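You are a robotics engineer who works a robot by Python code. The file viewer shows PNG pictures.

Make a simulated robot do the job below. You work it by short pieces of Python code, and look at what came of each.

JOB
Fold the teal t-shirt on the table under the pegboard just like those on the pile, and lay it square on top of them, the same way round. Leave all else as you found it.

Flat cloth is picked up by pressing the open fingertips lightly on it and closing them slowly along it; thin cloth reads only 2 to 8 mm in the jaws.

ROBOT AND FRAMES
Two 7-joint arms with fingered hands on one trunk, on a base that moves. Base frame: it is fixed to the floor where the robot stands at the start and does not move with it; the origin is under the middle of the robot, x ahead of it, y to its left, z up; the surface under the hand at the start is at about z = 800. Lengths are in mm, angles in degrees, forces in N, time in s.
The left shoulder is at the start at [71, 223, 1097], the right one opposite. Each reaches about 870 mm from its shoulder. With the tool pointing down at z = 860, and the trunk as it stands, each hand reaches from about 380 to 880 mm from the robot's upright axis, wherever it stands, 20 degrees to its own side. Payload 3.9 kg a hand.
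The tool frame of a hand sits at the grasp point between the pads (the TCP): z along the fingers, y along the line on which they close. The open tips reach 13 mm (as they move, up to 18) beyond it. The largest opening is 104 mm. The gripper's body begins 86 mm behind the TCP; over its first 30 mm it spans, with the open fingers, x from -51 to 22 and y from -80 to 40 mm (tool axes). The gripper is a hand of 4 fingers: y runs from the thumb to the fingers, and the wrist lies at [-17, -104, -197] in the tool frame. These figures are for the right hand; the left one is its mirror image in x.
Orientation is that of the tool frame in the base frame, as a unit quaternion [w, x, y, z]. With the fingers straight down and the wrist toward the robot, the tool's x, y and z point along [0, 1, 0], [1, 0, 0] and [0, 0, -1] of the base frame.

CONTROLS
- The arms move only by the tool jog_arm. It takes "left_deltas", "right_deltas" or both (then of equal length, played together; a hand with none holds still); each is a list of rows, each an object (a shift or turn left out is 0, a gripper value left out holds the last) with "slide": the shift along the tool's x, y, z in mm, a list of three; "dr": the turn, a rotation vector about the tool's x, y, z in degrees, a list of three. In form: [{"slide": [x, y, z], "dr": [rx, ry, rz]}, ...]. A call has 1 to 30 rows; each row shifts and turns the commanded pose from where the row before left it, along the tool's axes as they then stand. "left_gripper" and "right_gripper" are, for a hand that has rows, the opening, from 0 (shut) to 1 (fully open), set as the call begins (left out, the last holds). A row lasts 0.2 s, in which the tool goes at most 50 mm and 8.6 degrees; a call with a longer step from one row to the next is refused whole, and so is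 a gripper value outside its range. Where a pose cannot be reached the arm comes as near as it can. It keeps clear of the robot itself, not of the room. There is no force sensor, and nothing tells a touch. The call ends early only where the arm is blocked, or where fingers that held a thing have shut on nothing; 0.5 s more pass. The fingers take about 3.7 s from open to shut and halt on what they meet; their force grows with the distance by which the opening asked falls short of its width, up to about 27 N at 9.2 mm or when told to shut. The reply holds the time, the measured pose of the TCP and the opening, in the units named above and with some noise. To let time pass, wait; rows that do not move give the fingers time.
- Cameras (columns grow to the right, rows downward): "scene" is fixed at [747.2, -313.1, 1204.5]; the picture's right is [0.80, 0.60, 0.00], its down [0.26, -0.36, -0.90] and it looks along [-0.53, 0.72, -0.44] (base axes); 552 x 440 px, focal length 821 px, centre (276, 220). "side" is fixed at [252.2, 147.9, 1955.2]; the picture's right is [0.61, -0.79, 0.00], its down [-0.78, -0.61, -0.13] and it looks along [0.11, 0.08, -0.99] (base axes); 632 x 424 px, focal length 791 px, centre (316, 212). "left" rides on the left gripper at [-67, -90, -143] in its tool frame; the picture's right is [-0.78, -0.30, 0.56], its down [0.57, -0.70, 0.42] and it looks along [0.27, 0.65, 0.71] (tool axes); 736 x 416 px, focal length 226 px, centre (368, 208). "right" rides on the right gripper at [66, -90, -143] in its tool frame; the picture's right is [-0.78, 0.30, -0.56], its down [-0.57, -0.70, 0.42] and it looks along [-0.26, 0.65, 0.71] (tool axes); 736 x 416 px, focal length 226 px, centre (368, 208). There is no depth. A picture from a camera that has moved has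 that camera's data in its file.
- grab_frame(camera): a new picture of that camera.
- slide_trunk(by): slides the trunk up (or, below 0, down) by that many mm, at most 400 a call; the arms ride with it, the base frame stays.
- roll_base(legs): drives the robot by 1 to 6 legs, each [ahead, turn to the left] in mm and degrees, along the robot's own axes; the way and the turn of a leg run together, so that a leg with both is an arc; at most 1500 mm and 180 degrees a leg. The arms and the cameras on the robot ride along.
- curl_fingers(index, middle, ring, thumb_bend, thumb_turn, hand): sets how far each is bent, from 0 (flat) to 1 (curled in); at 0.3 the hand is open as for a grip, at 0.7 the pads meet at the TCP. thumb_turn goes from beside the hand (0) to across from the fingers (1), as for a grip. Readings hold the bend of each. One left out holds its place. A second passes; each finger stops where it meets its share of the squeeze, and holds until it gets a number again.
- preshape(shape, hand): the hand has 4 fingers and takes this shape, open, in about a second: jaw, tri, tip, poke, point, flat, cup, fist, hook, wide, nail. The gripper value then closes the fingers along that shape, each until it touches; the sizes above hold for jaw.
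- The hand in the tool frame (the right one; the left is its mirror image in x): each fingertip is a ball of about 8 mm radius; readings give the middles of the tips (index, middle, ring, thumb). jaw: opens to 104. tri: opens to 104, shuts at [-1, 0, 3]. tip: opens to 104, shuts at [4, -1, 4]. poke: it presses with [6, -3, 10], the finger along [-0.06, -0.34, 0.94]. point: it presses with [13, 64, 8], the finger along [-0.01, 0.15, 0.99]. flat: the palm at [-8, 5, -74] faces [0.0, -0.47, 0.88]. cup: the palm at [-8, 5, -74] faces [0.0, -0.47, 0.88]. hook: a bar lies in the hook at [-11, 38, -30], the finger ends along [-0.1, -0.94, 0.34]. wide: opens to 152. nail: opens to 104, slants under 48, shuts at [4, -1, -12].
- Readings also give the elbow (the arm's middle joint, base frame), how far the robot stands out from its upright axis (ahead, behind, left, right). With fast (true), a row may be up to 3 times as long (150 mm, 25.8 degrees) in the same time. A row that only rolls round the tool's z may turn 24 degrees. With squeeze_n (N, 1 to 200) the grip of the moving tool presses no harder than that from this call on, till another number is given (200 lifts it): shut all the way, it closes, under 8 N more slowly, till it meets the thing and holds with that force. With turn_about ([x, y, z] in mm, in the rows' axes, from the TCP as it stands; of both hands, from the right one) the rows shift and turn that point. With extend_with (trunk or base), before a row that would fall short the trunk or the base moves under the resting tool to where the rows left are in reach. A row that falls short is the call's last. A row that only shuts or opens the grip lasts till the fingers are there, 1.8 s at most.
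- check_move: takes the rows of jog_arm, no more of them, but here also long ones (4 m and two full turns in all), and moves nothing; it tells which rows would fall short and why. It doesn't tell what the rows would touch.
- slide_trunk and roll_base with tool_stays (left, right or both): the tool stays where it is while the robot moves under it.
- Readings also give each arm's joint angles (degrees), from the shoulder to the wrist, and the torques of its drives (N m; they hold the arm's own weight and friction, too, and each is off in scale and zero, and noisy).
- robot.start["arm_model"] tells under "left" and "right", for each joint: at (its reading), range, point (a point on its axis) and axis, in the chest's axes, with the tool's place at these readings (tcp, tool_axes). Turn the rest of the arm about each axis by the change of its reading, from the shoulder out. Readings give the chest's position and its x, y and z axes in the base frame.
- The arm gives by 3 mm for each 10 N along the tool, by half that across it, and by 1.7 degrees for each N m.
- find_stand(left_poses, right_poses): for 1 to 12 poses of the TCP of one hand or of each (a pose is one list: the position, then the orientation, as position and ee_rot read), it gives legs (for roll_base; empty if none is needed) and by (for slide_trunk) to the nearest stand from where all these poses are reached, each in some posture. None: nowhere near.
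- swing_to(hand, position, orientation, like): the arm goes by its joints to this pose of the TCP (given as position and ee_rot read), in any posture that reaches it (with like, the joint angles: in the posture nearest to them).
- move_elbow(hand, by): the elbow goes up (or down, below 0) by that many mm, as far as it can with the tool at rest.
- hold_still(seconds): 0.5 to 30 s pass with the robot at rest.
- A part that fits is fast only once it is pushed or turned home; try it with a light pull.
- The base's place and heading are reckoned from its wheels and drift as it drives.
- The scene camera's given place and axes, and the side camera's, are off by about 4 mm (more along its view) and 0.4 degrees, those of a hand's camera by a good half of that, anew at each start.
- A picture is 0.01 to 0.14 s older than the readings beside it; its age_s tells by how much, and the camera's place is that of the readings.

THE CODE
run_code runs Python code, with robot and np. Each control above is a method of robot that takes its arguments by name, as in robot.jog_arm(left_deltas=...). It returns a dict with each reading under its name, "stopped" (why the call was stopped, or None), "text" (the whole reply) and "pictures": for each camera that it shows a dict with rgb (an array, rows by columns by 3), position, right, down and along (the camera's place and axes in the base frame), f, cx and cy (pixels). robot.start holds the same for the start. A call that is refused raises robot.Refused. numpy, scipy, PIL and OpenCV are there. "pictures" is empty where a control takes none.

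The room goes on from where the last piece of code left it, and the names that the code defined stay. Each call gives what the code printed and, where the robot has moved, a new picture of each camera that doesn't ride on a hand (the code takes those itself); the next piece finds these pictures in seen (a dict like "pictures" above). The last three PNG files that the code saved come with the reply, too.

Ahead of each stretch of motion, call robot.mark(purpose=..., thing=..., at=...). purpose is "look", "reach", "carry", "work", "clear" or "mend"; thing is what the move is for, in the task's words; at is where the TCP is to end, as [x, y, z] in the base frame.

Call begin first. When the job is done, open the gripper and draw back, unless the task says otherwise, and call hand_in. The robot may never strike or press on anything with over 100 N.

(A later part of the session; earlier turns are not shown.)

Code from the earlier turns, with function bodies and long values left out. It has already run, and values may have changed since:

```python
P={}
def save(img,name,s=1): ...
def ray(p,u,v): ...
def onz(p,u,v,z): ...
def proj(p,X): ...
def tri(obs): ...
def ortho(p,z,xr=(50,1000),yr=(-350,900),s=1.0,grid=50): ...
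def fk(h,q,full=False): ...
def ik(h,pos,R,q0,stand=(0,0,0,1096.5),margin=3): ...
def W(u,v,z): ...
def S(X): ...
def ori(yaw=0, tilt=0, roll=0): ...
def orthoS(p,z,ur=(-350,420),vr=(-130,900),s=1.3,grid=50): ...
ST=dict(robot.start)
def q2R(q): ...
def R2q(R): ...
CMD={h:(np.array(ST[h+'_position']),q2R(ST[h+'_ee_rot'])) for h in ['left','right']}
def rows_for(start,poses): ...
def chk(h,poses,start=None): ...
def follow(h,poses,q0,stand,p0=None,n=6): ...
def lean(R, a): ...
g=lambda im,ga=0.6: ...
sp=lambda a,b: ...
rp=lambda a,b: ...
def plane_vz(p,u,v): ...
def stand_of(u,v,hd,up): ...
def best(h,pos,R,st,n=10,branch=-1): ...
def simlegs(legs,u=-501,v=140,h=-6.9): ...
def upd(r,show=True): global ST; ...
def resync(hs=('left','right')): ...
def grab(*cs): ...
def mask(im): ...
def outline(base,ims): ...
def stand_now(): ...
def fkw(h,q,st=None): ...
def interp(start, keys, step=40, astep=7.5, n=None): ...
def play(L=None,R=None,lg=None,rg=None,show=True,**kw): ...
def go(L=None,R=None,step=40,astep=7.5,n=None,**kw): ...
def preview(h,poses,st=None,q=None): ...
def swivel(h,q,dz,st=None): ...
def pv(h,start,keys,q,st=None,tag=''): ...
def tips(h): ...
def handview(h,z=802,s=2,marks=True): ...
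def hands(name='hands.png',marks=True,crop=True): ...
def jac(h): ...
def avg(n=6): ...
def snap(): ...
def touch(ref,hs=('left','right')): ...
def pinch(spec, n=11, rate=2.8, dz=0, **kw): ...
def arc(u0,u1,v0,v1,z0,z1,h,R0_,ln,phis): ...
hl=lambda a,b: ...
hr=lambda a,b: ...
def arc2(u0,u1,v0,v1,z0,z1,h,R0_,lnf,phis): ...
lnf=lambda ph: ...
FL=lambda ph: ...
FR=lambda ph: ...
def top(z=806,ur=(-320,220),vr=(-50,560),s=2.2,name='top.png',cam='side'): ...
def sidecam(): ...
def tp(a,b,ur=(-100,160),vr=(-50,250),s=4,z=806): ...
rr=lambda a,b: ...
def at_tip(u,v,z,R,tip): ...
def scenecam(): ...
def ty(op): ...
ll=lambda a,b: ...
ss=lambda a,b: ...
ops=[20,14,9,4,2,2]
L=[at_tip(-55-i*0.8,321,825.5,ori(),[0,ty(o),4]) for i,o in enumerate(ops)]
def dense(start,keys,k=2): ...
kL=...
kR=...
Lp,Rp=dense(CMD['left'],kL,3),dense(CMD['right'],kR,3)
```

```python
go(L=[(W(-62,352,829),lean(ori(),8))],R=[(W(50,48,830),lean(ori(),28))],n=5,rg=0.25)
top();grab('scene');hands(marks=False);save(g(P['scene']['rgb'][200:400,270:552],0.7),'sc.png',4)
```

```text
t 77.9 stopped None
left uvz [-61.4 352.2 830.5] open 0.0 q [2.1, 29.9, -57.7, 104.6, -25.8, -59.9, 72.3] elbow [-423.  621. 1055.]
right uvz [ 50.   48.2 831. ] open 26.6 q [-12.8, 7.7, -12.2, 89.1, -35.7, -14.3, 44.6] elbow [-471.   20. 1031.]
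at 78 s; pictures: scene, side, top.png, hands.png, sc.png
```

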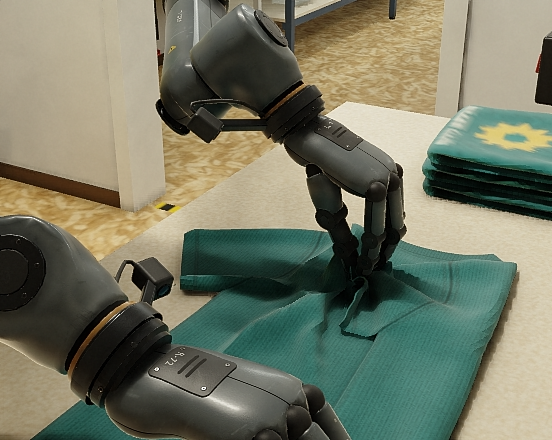

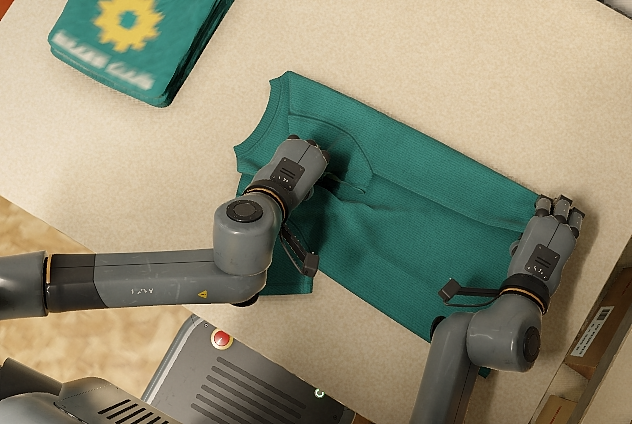

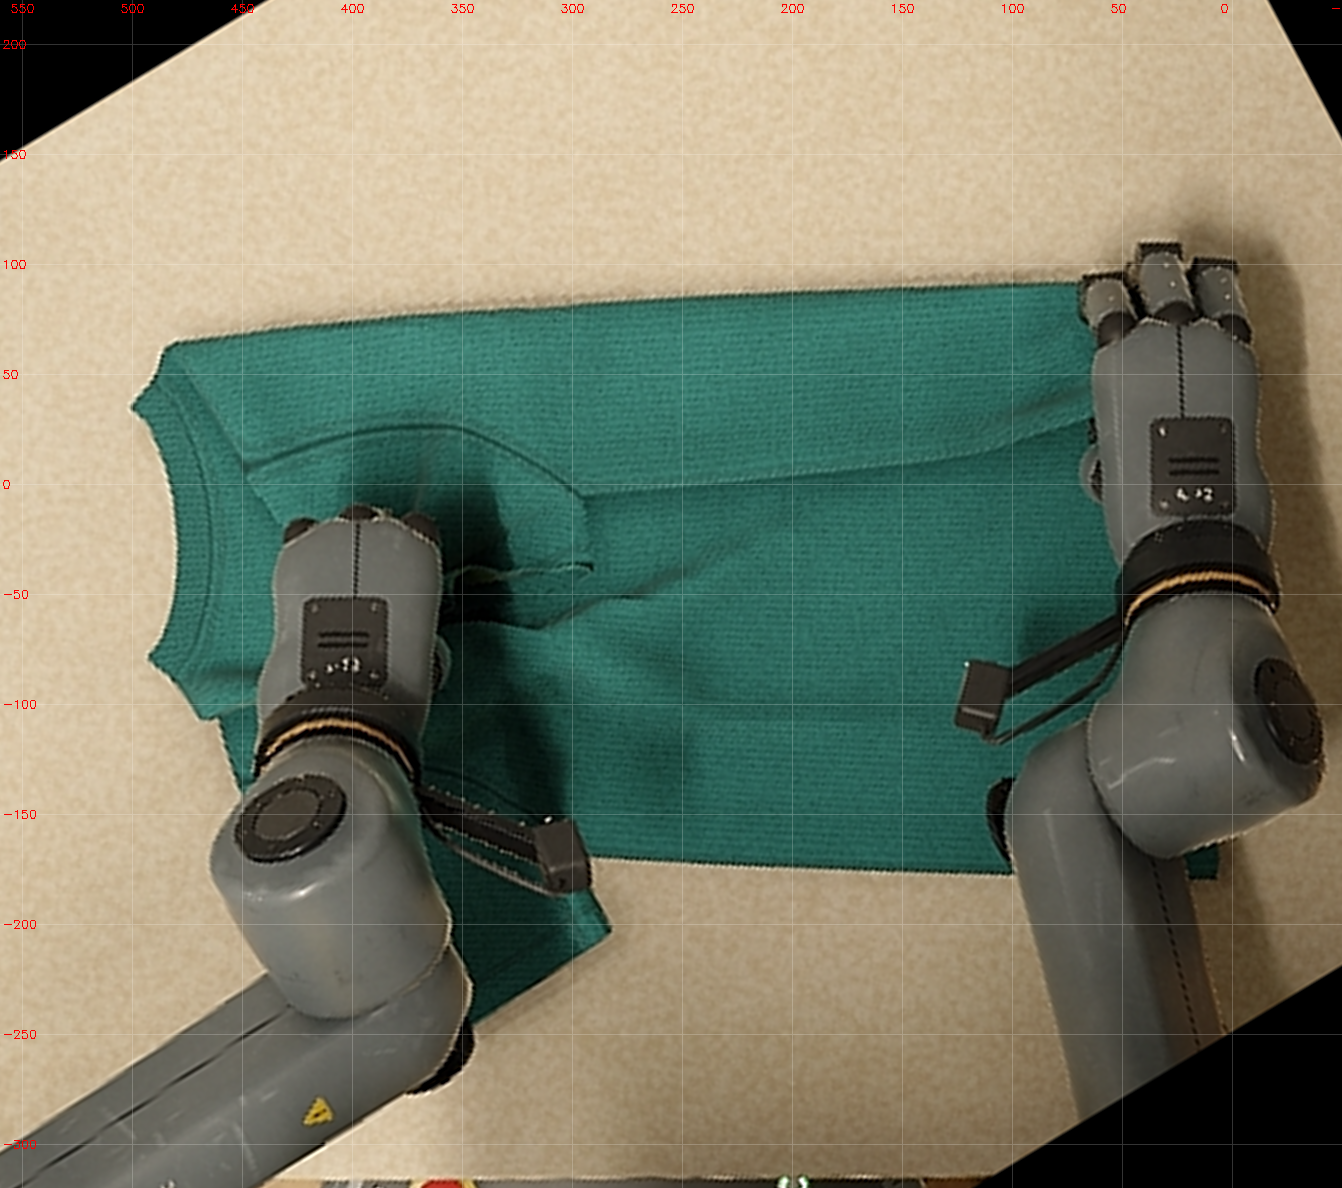

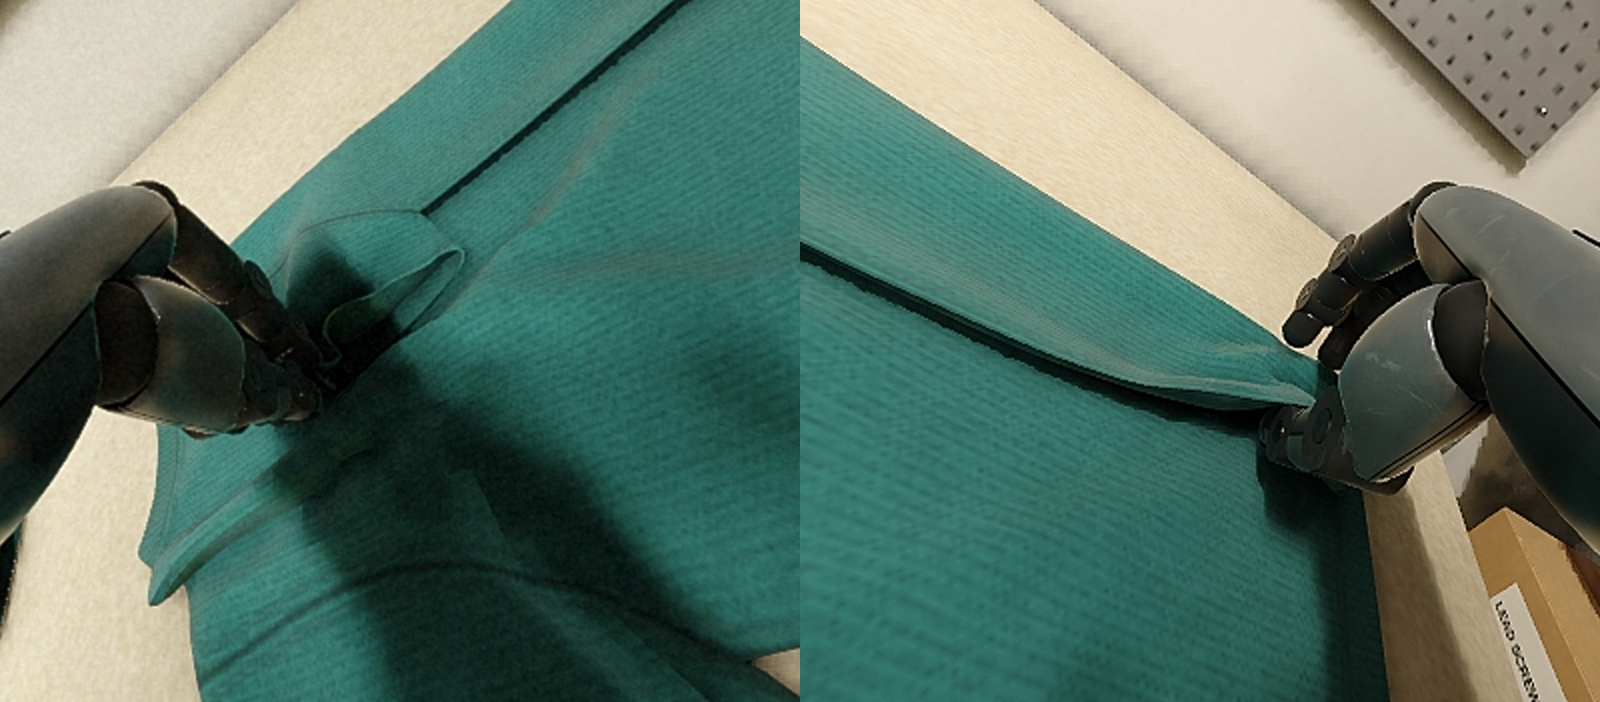

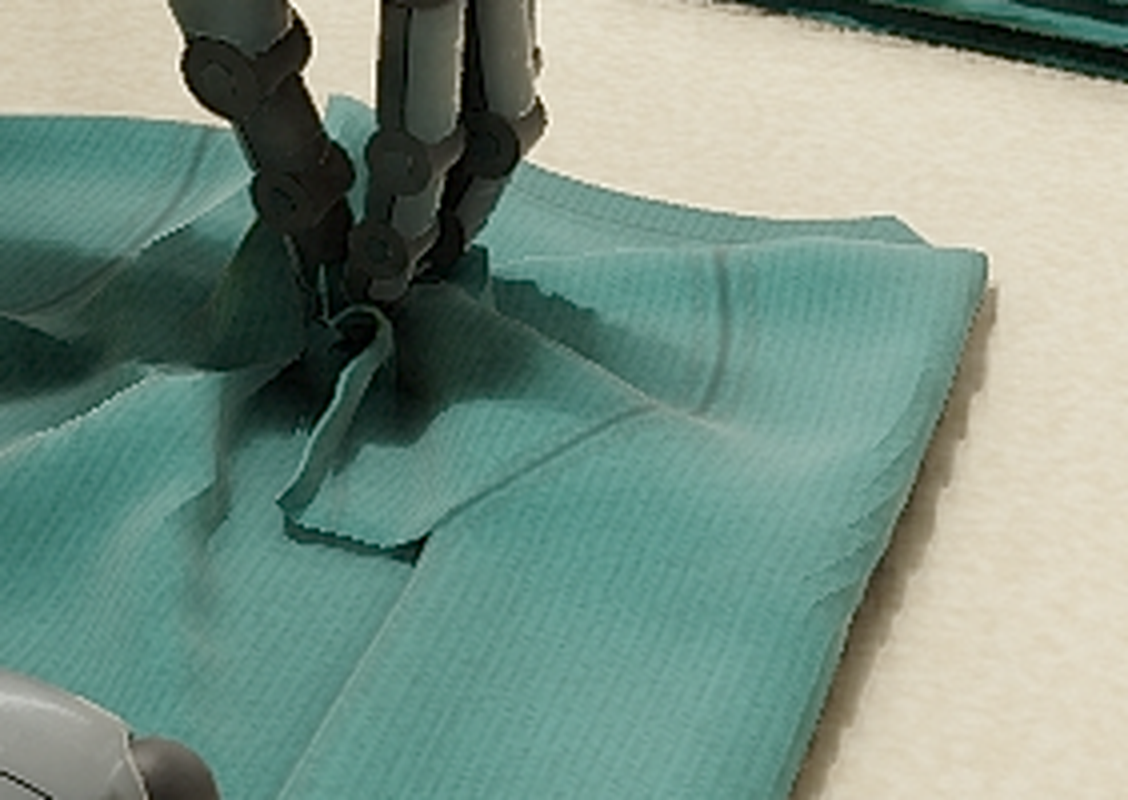

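```python
kL0=[(W(-72,352,836),lean(ori(),5)),(W(-85,353,865),ori()),(W(-200,358,862),ori()),(W(-243,358,840),ori())]
kR0=[(W(28,48,833),lean(ori(),20)),(W(-5,44,852),lean(ori(),10)),(W(-120,25,855),ori()),(W(-162,20,840),ori())]
q=pv('left',CMD['left'],kL0+[(W(-262,358,812),ori()),(W(-130,358,930),lean(ori(),-15)),(W(0,358,828),lean(ori(),-30))],np.array(ST['left_joint angles']));print(q.round())
q=pv('right',CMD['right'],kR0+[(W(-150,20,812),ori()),(W(-105,20,850),lean(ori(),-18)),(W(-68,20,826),lean(ori(),-38))],np.array(ST['right_joint angles']));print(q.round())
print(chk('left',kL0+[(W(-262,358,812),ori())]))
```

```text
[-72. 352. 836.] elbow [-424  624 1057] min v 624 max v 624 err 0 margin 36 j 4
 [-85. 353. 865.] elbow [-420  628 1059] min v 627 max v 628 err 0 margin 28 j 4
 [-200.  358.  862.] elbow [-503  656 1080] min v 636 max v 656 err 0 margin 18 j 4
 [-243.  358.  840.] elbow [-530  662 1091] min v 659 max v 662 err 0 margin 19 j 4
 [-262.  358.  812.] elbow [-538  661 1093] min v 661 max v 662 err 0 margin 24 j 4
 [-130.  358.  930.] elbow [-407  624 1058] min v 624 max v 660 err 0 margin 15 j 4
 [  0. 358. 828.] elbow [-290  557 1077] min v 557 max v 615 err 0 margin 30 j 6
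[ 27.  17. -44.  82.  26. -84.  44.]
 [ 28.  48. 833.] elbow [-474  -24 1040] min v -24 max v -4 err 0 margin 40 j 2
 [ -5.  44. 852.] elbow [-476  -61 1054] min v -61 max v -45 err 0 margin 35 j 4
 [-120.   25.  855.] elbow [-555  -89 1093] min v -89 max v -70 err 0 margin 19 j 4
 [-162.   20.  840.] elbow [-594  -82 1112] min v -86 max v -82 err 0 margin 17 j 4
 [-150.   20.  812.] elbow [-580  -76 1099] min v -79 max v -76 err 0 margin 24 j 4
 [-105.   20.  850.] elbow [-476 -104 1076] min v -104 max v -92 err 0 margin 24 j 4
 [-68.  20. 826.] elbow [-368  -83 1068] min v -101 max v -83 err 0 margin 23 j 6
[  6.  31. -23.  98.  31. -91.  27.]
every row is in reach
left fingertips at the last pose, as now bent (base frame): [[219.0, 239.0, 809.0], [215.0, 257.0, 809.0], [208.0, 274.0, 814.0], [204.0, 245.0, 810.0]]
at 78 s; pictures: scene, side
```

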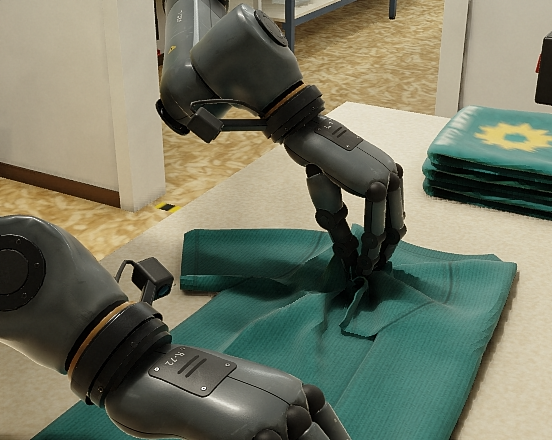

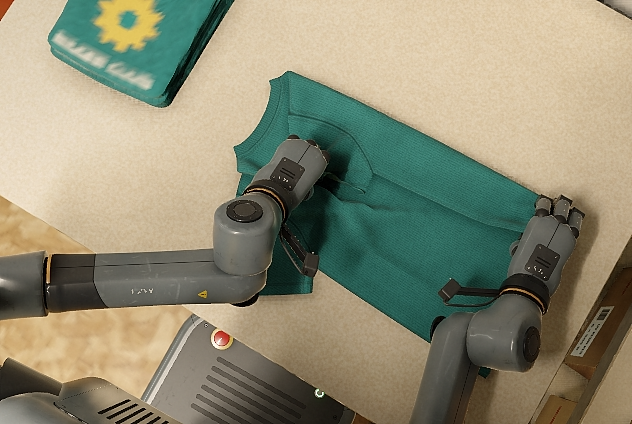

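```python
robot.mark(purpose='reach',thing='teal t-shirt, near sleeve and hem corner',at=W(-243,358,813).tolist())
Lp=interp(CMD['left'],kL0[:1],n=5)+interp(kL0[0],kL0[1:2],n=2)+interp(kL0[1],kL0[2:],n=6)
Rp=interp(CMD['right'],kR0[:1],n=4)+interp(kR0[0],kR0[1:2],n=3)+interp(kR0[1],kR0[2:],n=6)
play(Lp,Rp,lg=0.29,rg=0.29)
top();hands(marks=True,crop=False)
save(np.hstack([orthoS(P['left'],802,(-320,-120),(250,470),3),orthoS(P['right'],802,(-240,-40),(-60,160),3)]),'ho.png')
print(S(tips('left')).round(1),S(tips('right')).round(1))
```

```text
t 81.2 stopped None
left uvz [-242.7  357.8  841.8] open 31.4 q [-17.8, 40.8, -66.5, 124.6, -36.7, -67.6, 76.2] elbow [-531.  662. 1090.]
right uvz [-161.2   19.7  841.2] open 30.0 q [-38.1, 33.8, -22.0, 126.4, -8.3, -46.0, 38.4] elbow [-592.  -90. 1116.]
[[-221.   348.9  838.1]
 [-219.3  368.8  837.6]
 [-220.   389.3  841.9]
 [-266.4  357.5  840.2]] [[-140.    27.9  837.3]
 [-137.1    8.7  837.6]
 [-137.4  -11.5  839.9]
 [-185.    19.9  838.4]]
at 81 s; pictures: scene, side, top.png, hands.png, ho.png
```

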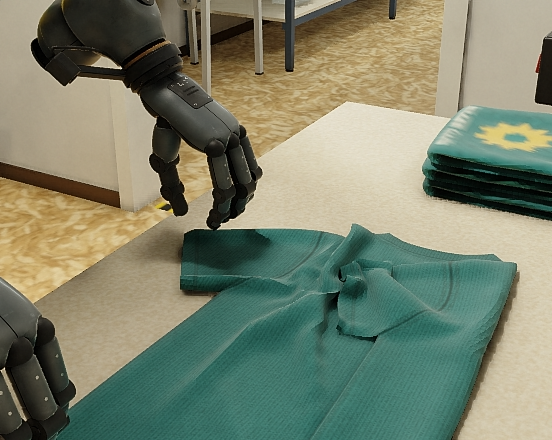

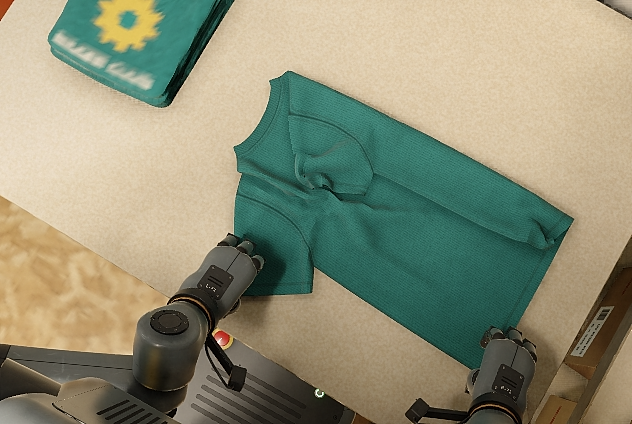

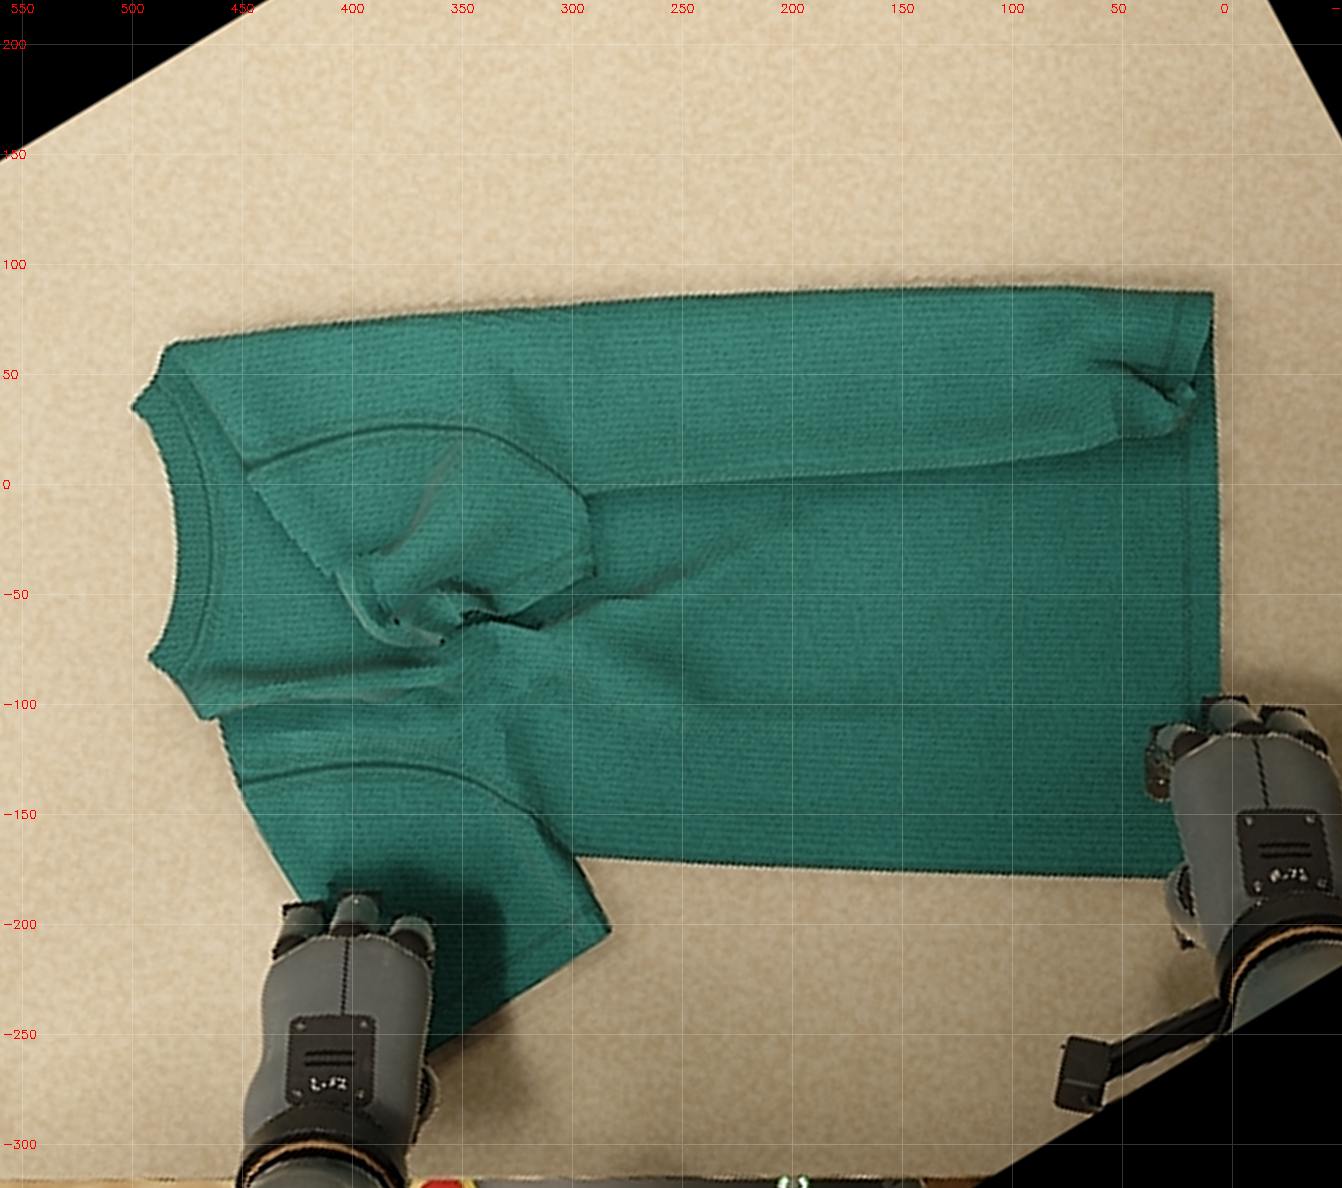

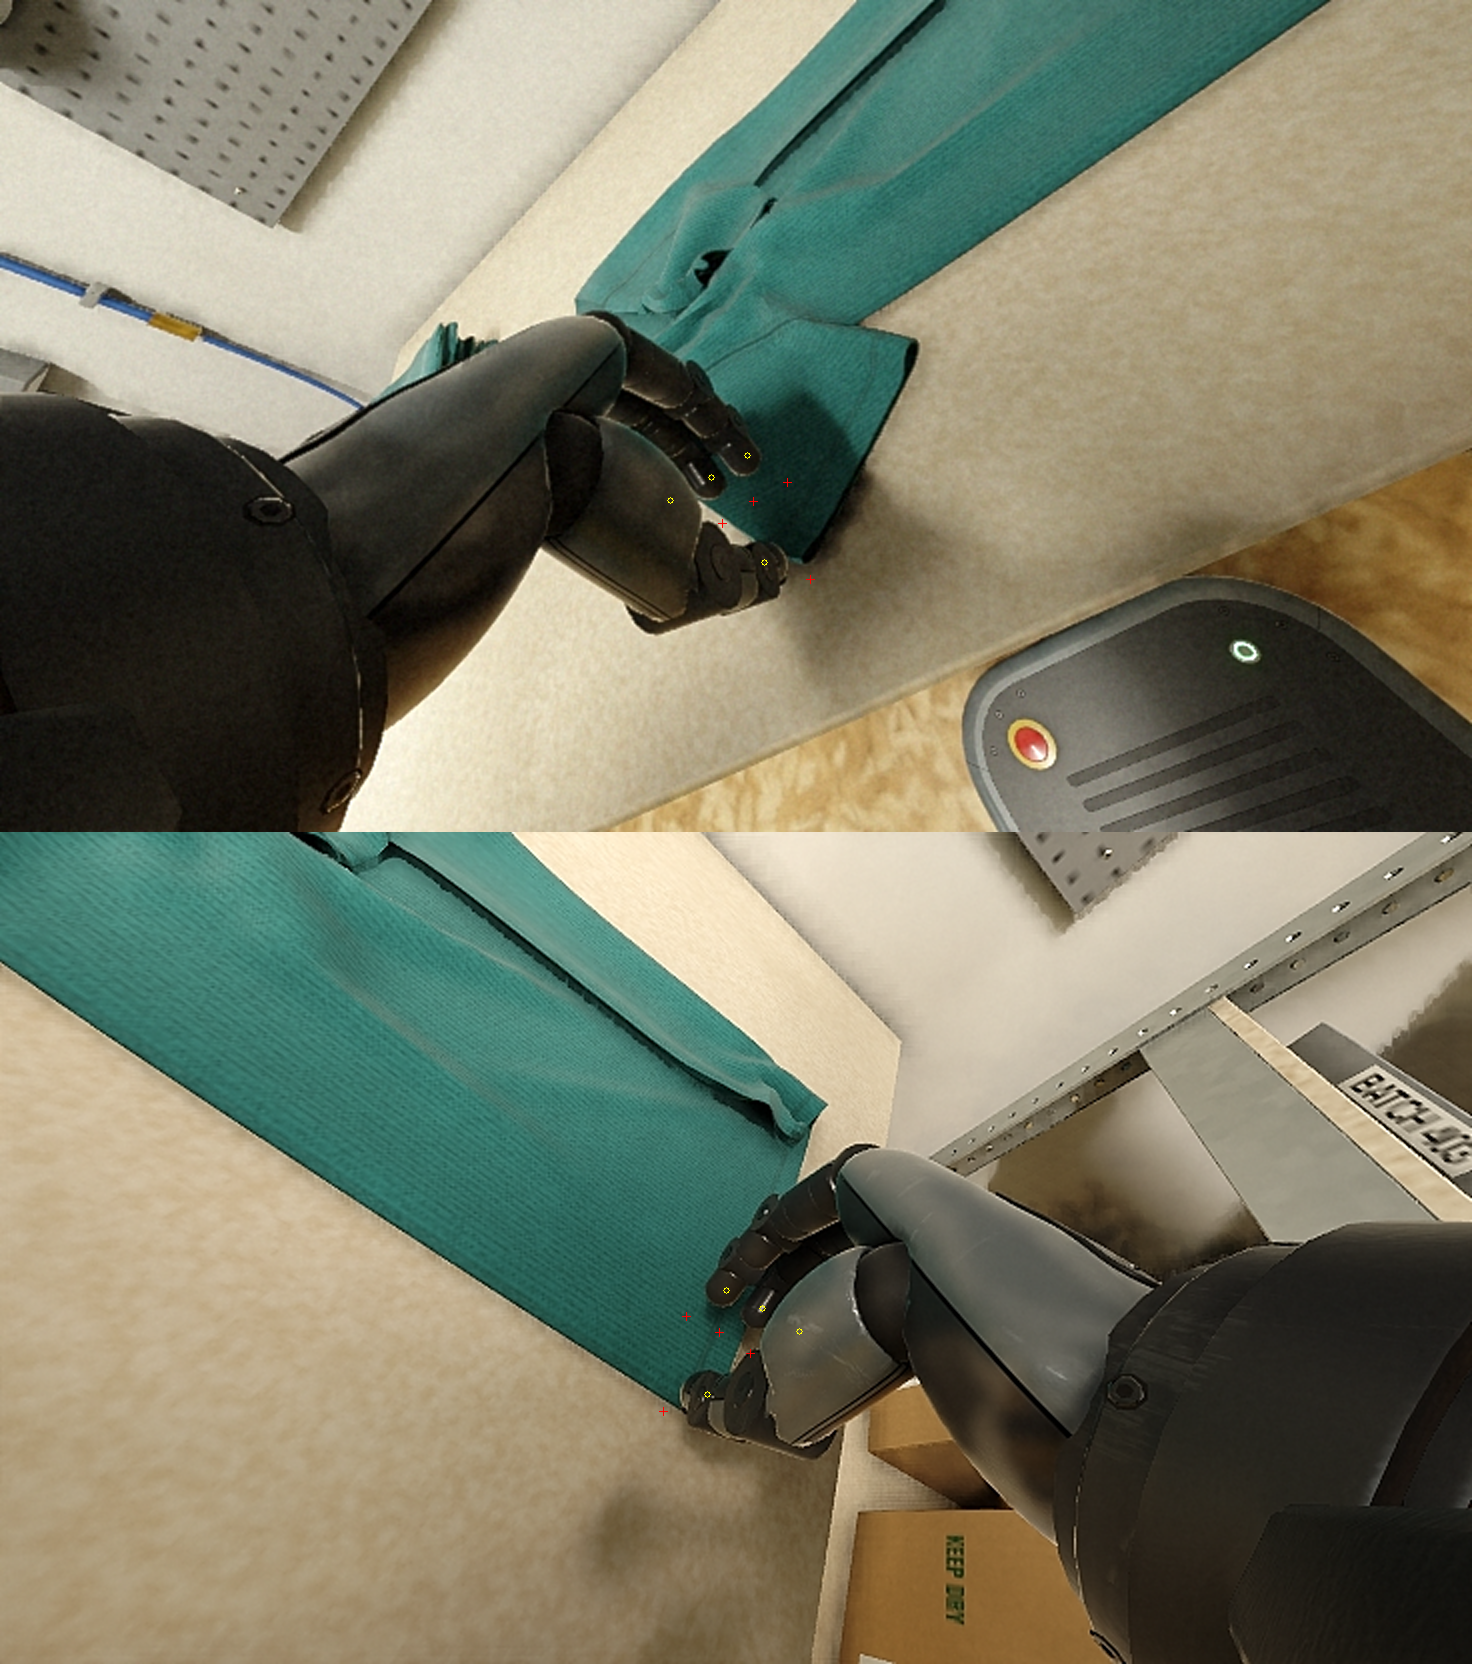

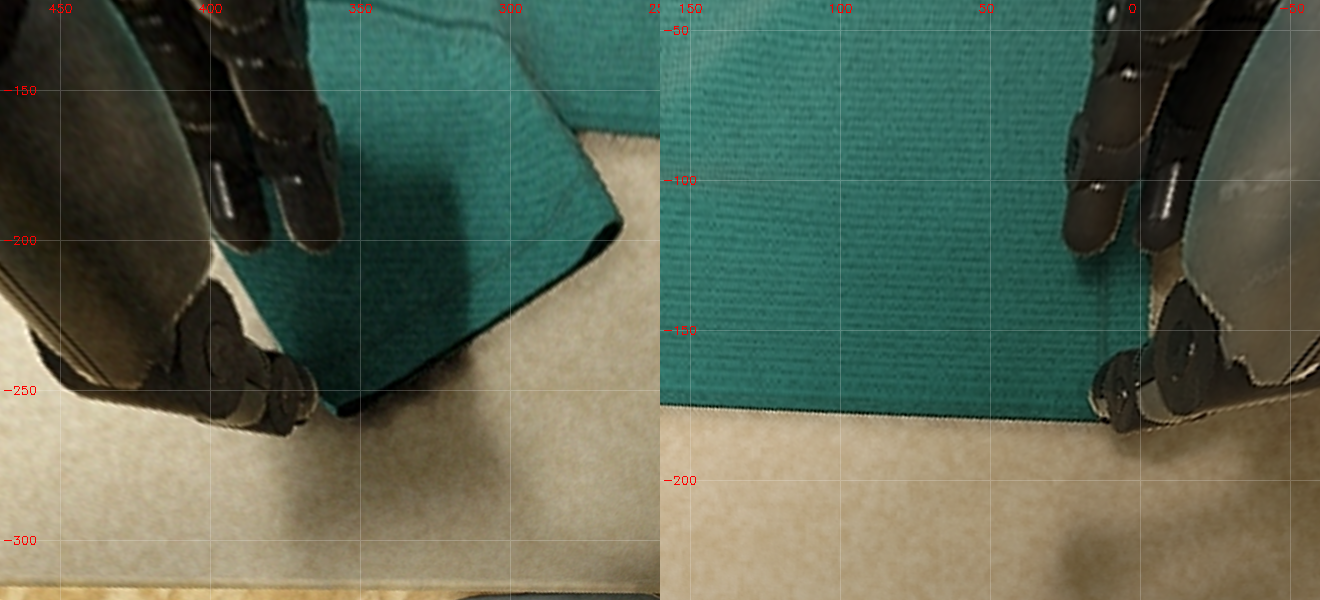

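```python
Rn=lean(ori(),1.5)
go(L=[(W(-236,357,819),Rn)],R=[(W(-159,21,819),Rn)],n=2,lg=0.245,rg=0.245,show=False)
ref=snap()
go(L=[(W(-236,357,809.5),Rn)],R=[(W(-159,21,809.5),Rn)],n=2,show=False);touch(ref)
print(S(tips('left')).round(1),S(tips('right')).round(1))
grab('left','right')
save(np.hstack([g(P['left']['rgb'][170:330,320:480],0.6),g(P['right']['rgb'][170:330,260:420],0.6)]),'l.png',5)
```

```text
left cmd z 809.5 meas [-235.3  356.9  816.3] F [-5.4  4.2 17.9] open 26.9 bend [0.61, 0.61, 0.6, 0.59, 1.0] tipz [4.0, 4.1, 0.1, 2.4]
right cmd z 809.5 meas [-158.6   21.7  814.1] F [ 1.  -1.1  5.8] open 24.4 bend [0.61, 0.6, 0.6, 0.61, 1.0] tipz [3.9, 4.3, 0.4, 3.6]
[[-215.2  347.6  812.9]
 [-215.   368.1  812.7]
 [-215.5  388.9  816.6]
 [-256.8  356.7  813.3]] [[-138.6   30.7  810.7]
 [-137.8   10.8  810.4]
 [-137.7   -9.8  814.3]
 [-179.7   22.   809.9]]
at 83 s; pictures: scene, side, l.png
```

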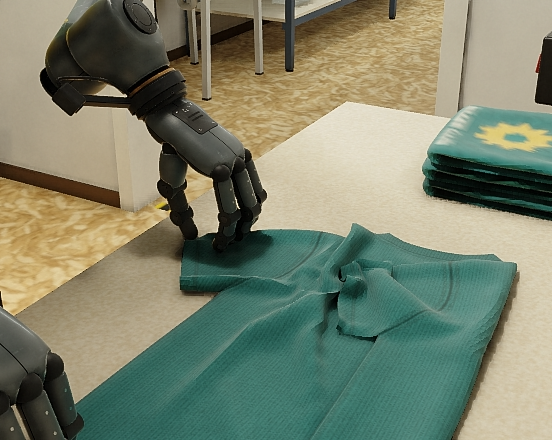

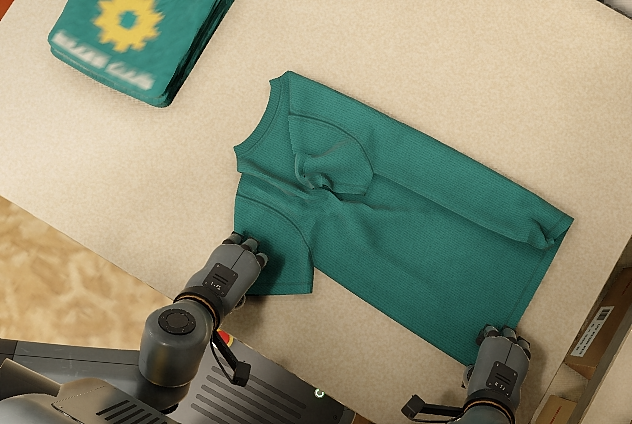

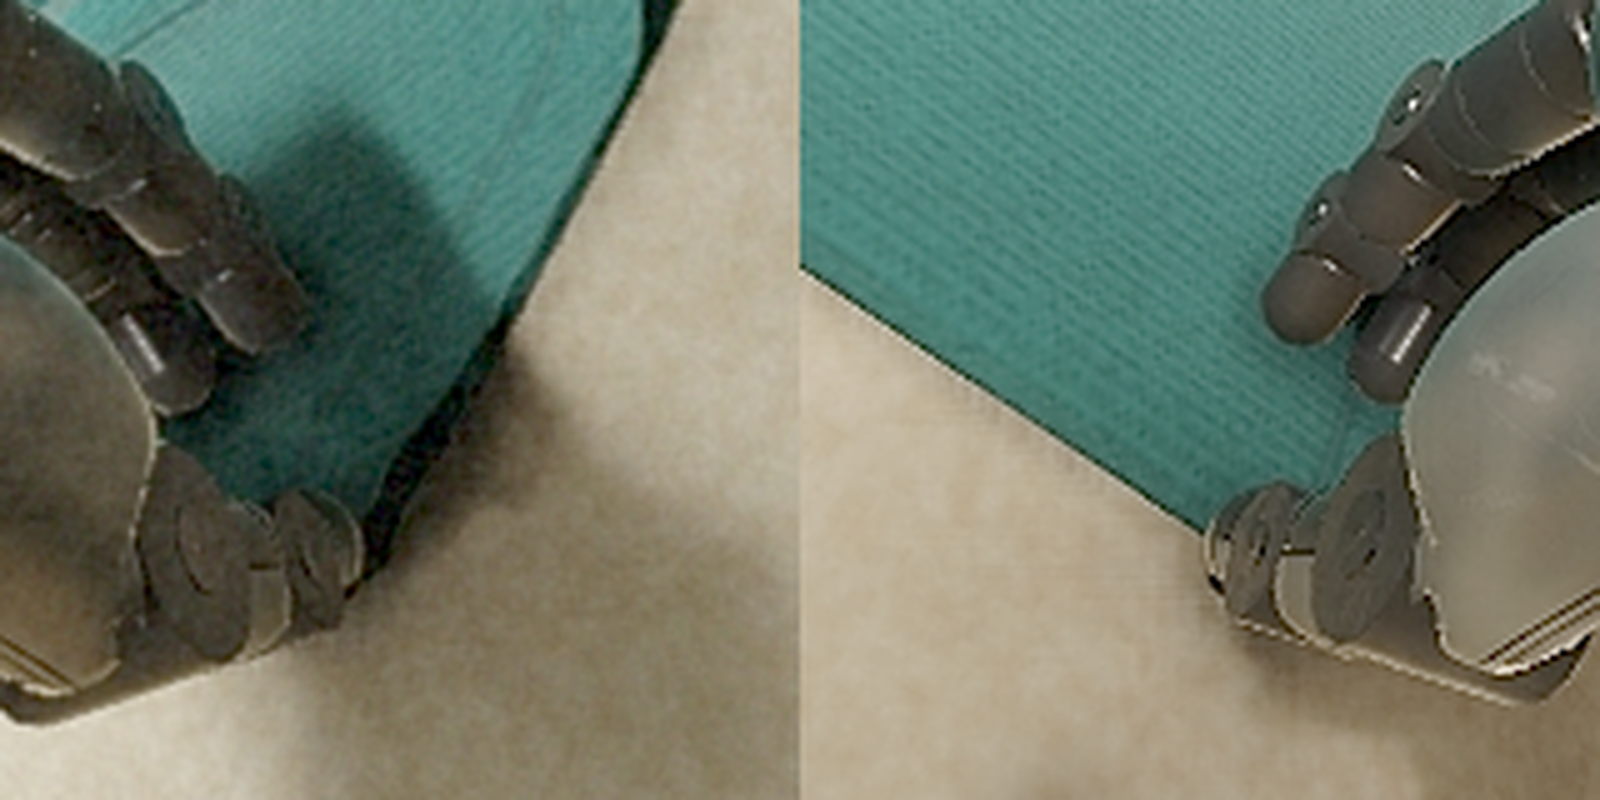

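```python
play([(W(-236,357,814.3),Rn)],[(W(-159,21,810.5),Rn)],show=False);touch(ref)
pinch({'left':12,'right':12},n=7,squeeze_n=9);touch(ref)
print(S(tips('left')).round(1),S(tips('right')).round(1))
grab('left','right','scene')
save(np.hstack([g(P['left']['rgb'][170:330,320:480],0.6),g(P['right']['rgb'][170:330,260:420],0.6)]),'l.png',5)
save(g(P['scene']['rgb'][190:310,150:290],0.6),'sc.png',6)
```

```text
left cmd z 814.3 meas [-236.   356.9  817.5] F [-1.8  1.9  7. ] open 24.1 bend [0.59, 0.6, 0.6, 0.61, 1.0] tipz [4.4, 3.5, 0.1, 3.1]
right cmd z 810.5 meas [-158.3   21.5  814. ] F [0.4 0.2 4.4] open 25.8 bend [0.61, 0.61, 0.6, 0.6, 1.0] tipz [3.9, 4.3, 0.4, 3.3]
left cmd z 814.6 meas [-224.2  357.2  817.6] F [-3.   1.1  6.6] open 0.0 bend [0.69, 0.71, 0.72, 0.7, 1.0] tipz [3.9, 3.8, 0.2, 4.0]
right cmd z 810.8 meas [-146.2   21.6  815. ] F [1.4 1.4 5.1] open 0.0 bend [0.69, 0.71, 0.72, 0.7, 1.0] tipz [4.4, 4.8, -0.4, 4.1]
[[-221.2  350.6  813.8]
 [-220.4  368.5  813.9]
 [-224.9  386.5  817.4]
 [-234.4  358.   813.4]] [[-140.9   28.6  810.7]
 [-142.8   10.5  810.3]
 [-146.3   -7.3  815.4]
 [-155.3   20.9  810.7]]
at 86 s; pictures: scene, side, l.png, sc.png
```

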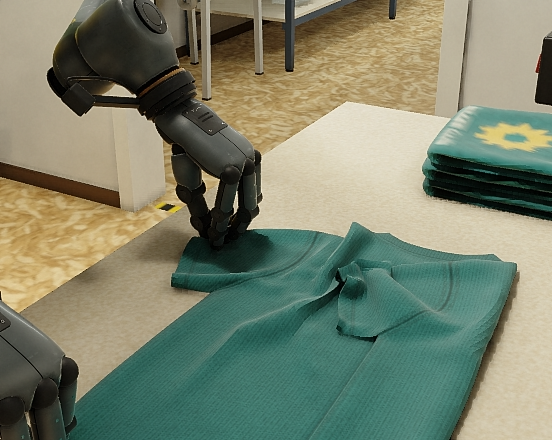

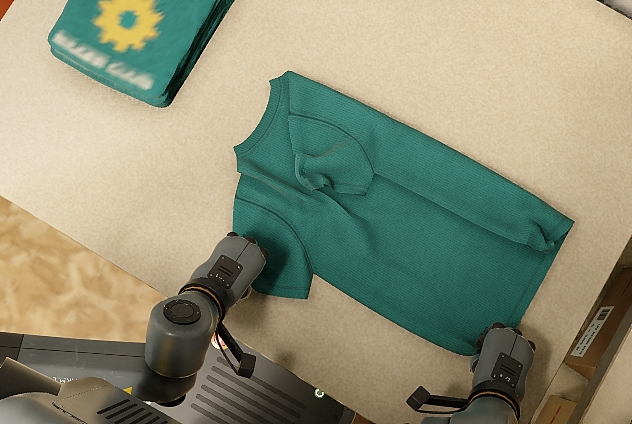

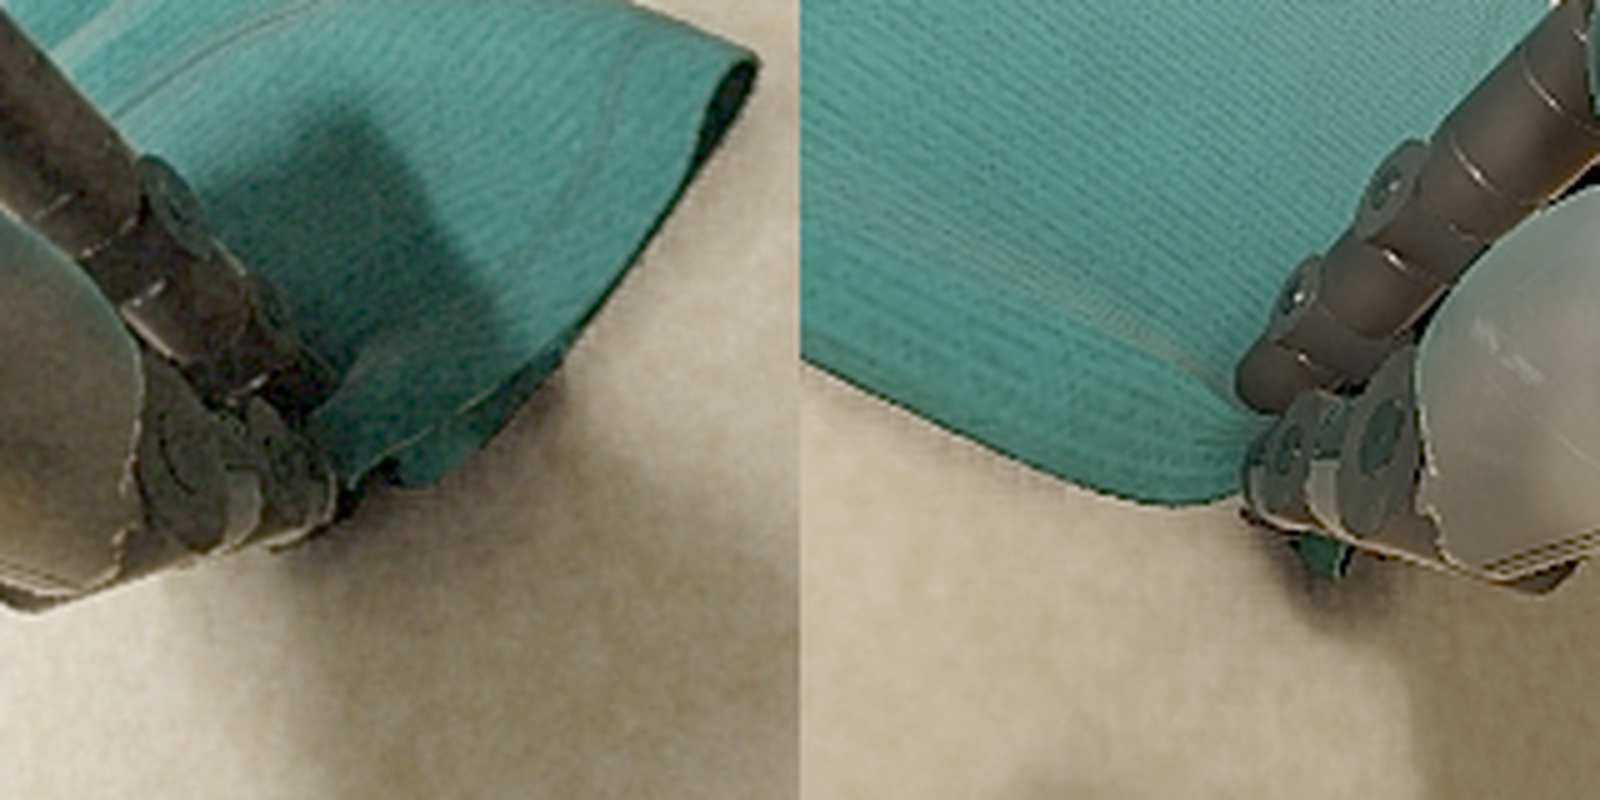

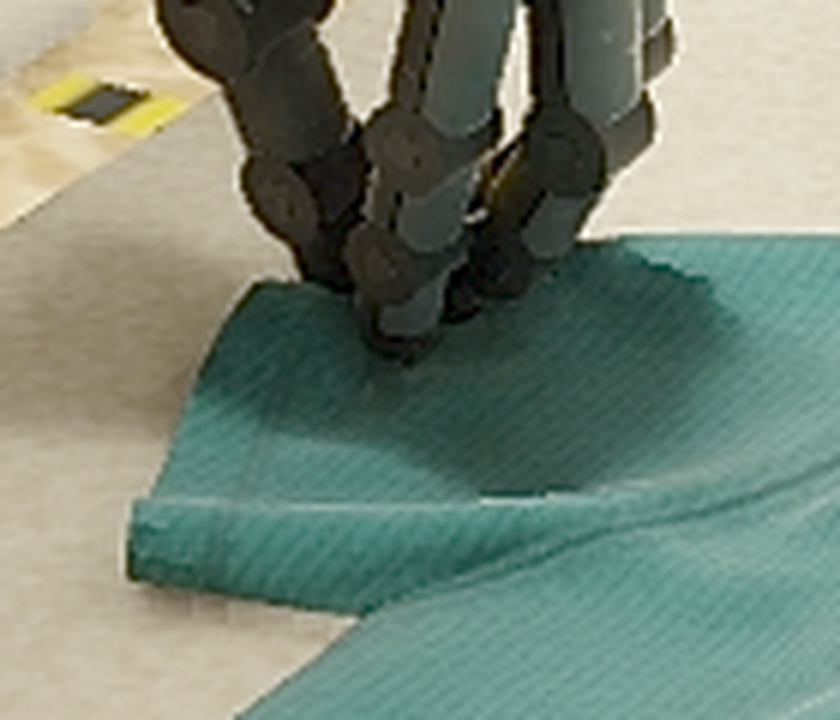

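```python
robot.mark(purpose='work',thing='teal t-shirt, pull the body flat',at=W(-258,358,832).tolist())
go(L=[(W(-225,357,826),Rn),(W(-238,358,834),Rn)],R=[(W(-146,21,822),Rn),(W(-146,21,830),Rn)],n=4,show=False)
grab('left','right','scene')
save(np.hstack([g(P['left']['rgb'][170:330,320:480],0.6),g(P['right']['rgb'][170:330,260:420],0.6)]),'l.png',5)
save(g(P['scene']['rgb'][190:310,150:290],0.6),'sc.png',6)
```

```text
at 87 s; pictures: scene, side, l.png, sc.png
```

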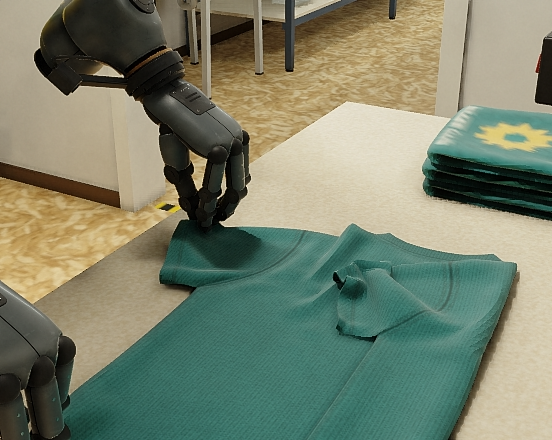

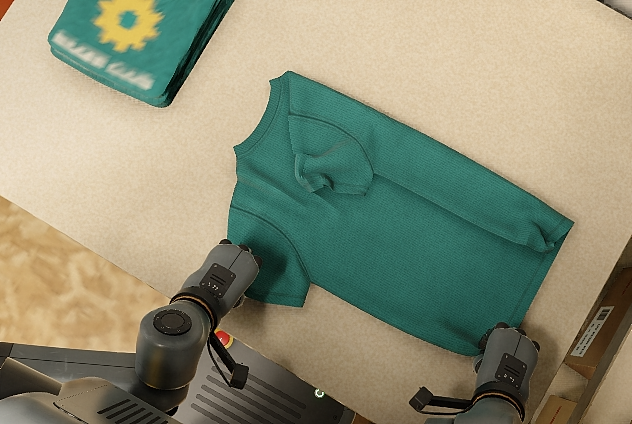

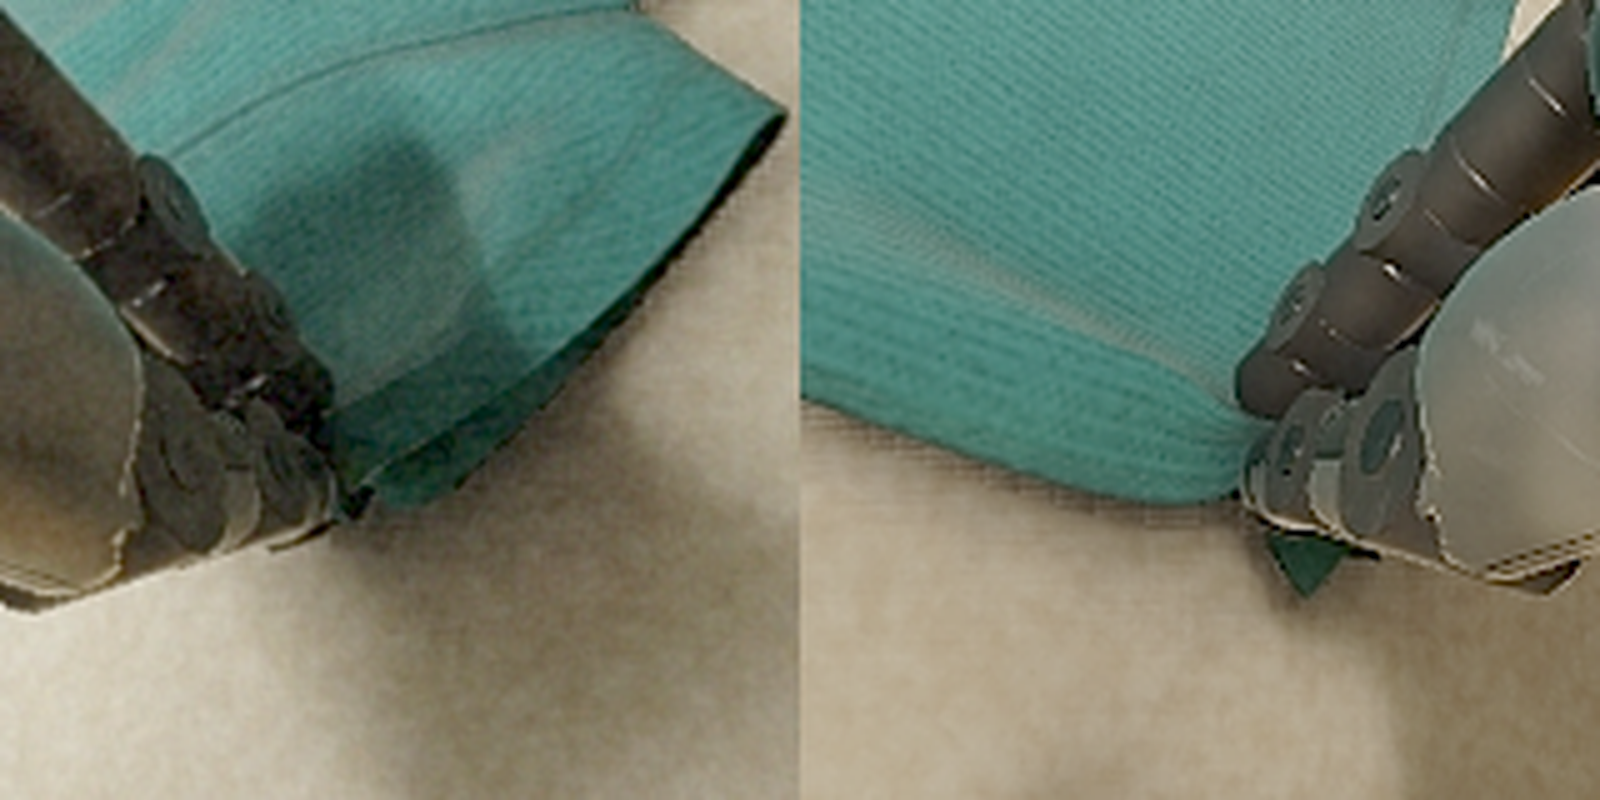

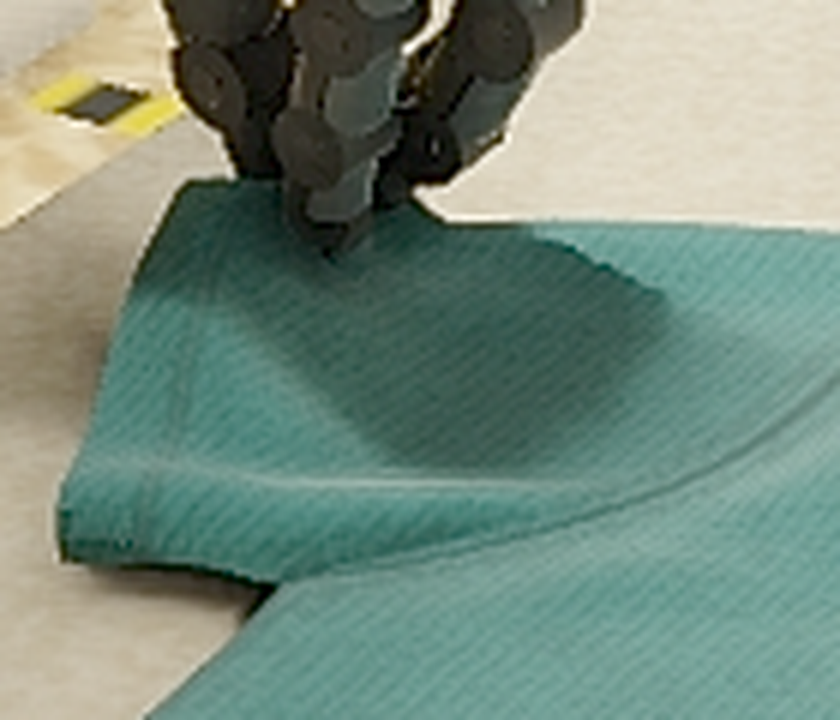

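```python
go(L=[(W(-249,352,835),Rn)],n=2,show=False)
top()
```

```text
at 88 s; pictures: scene, side, top.png
```

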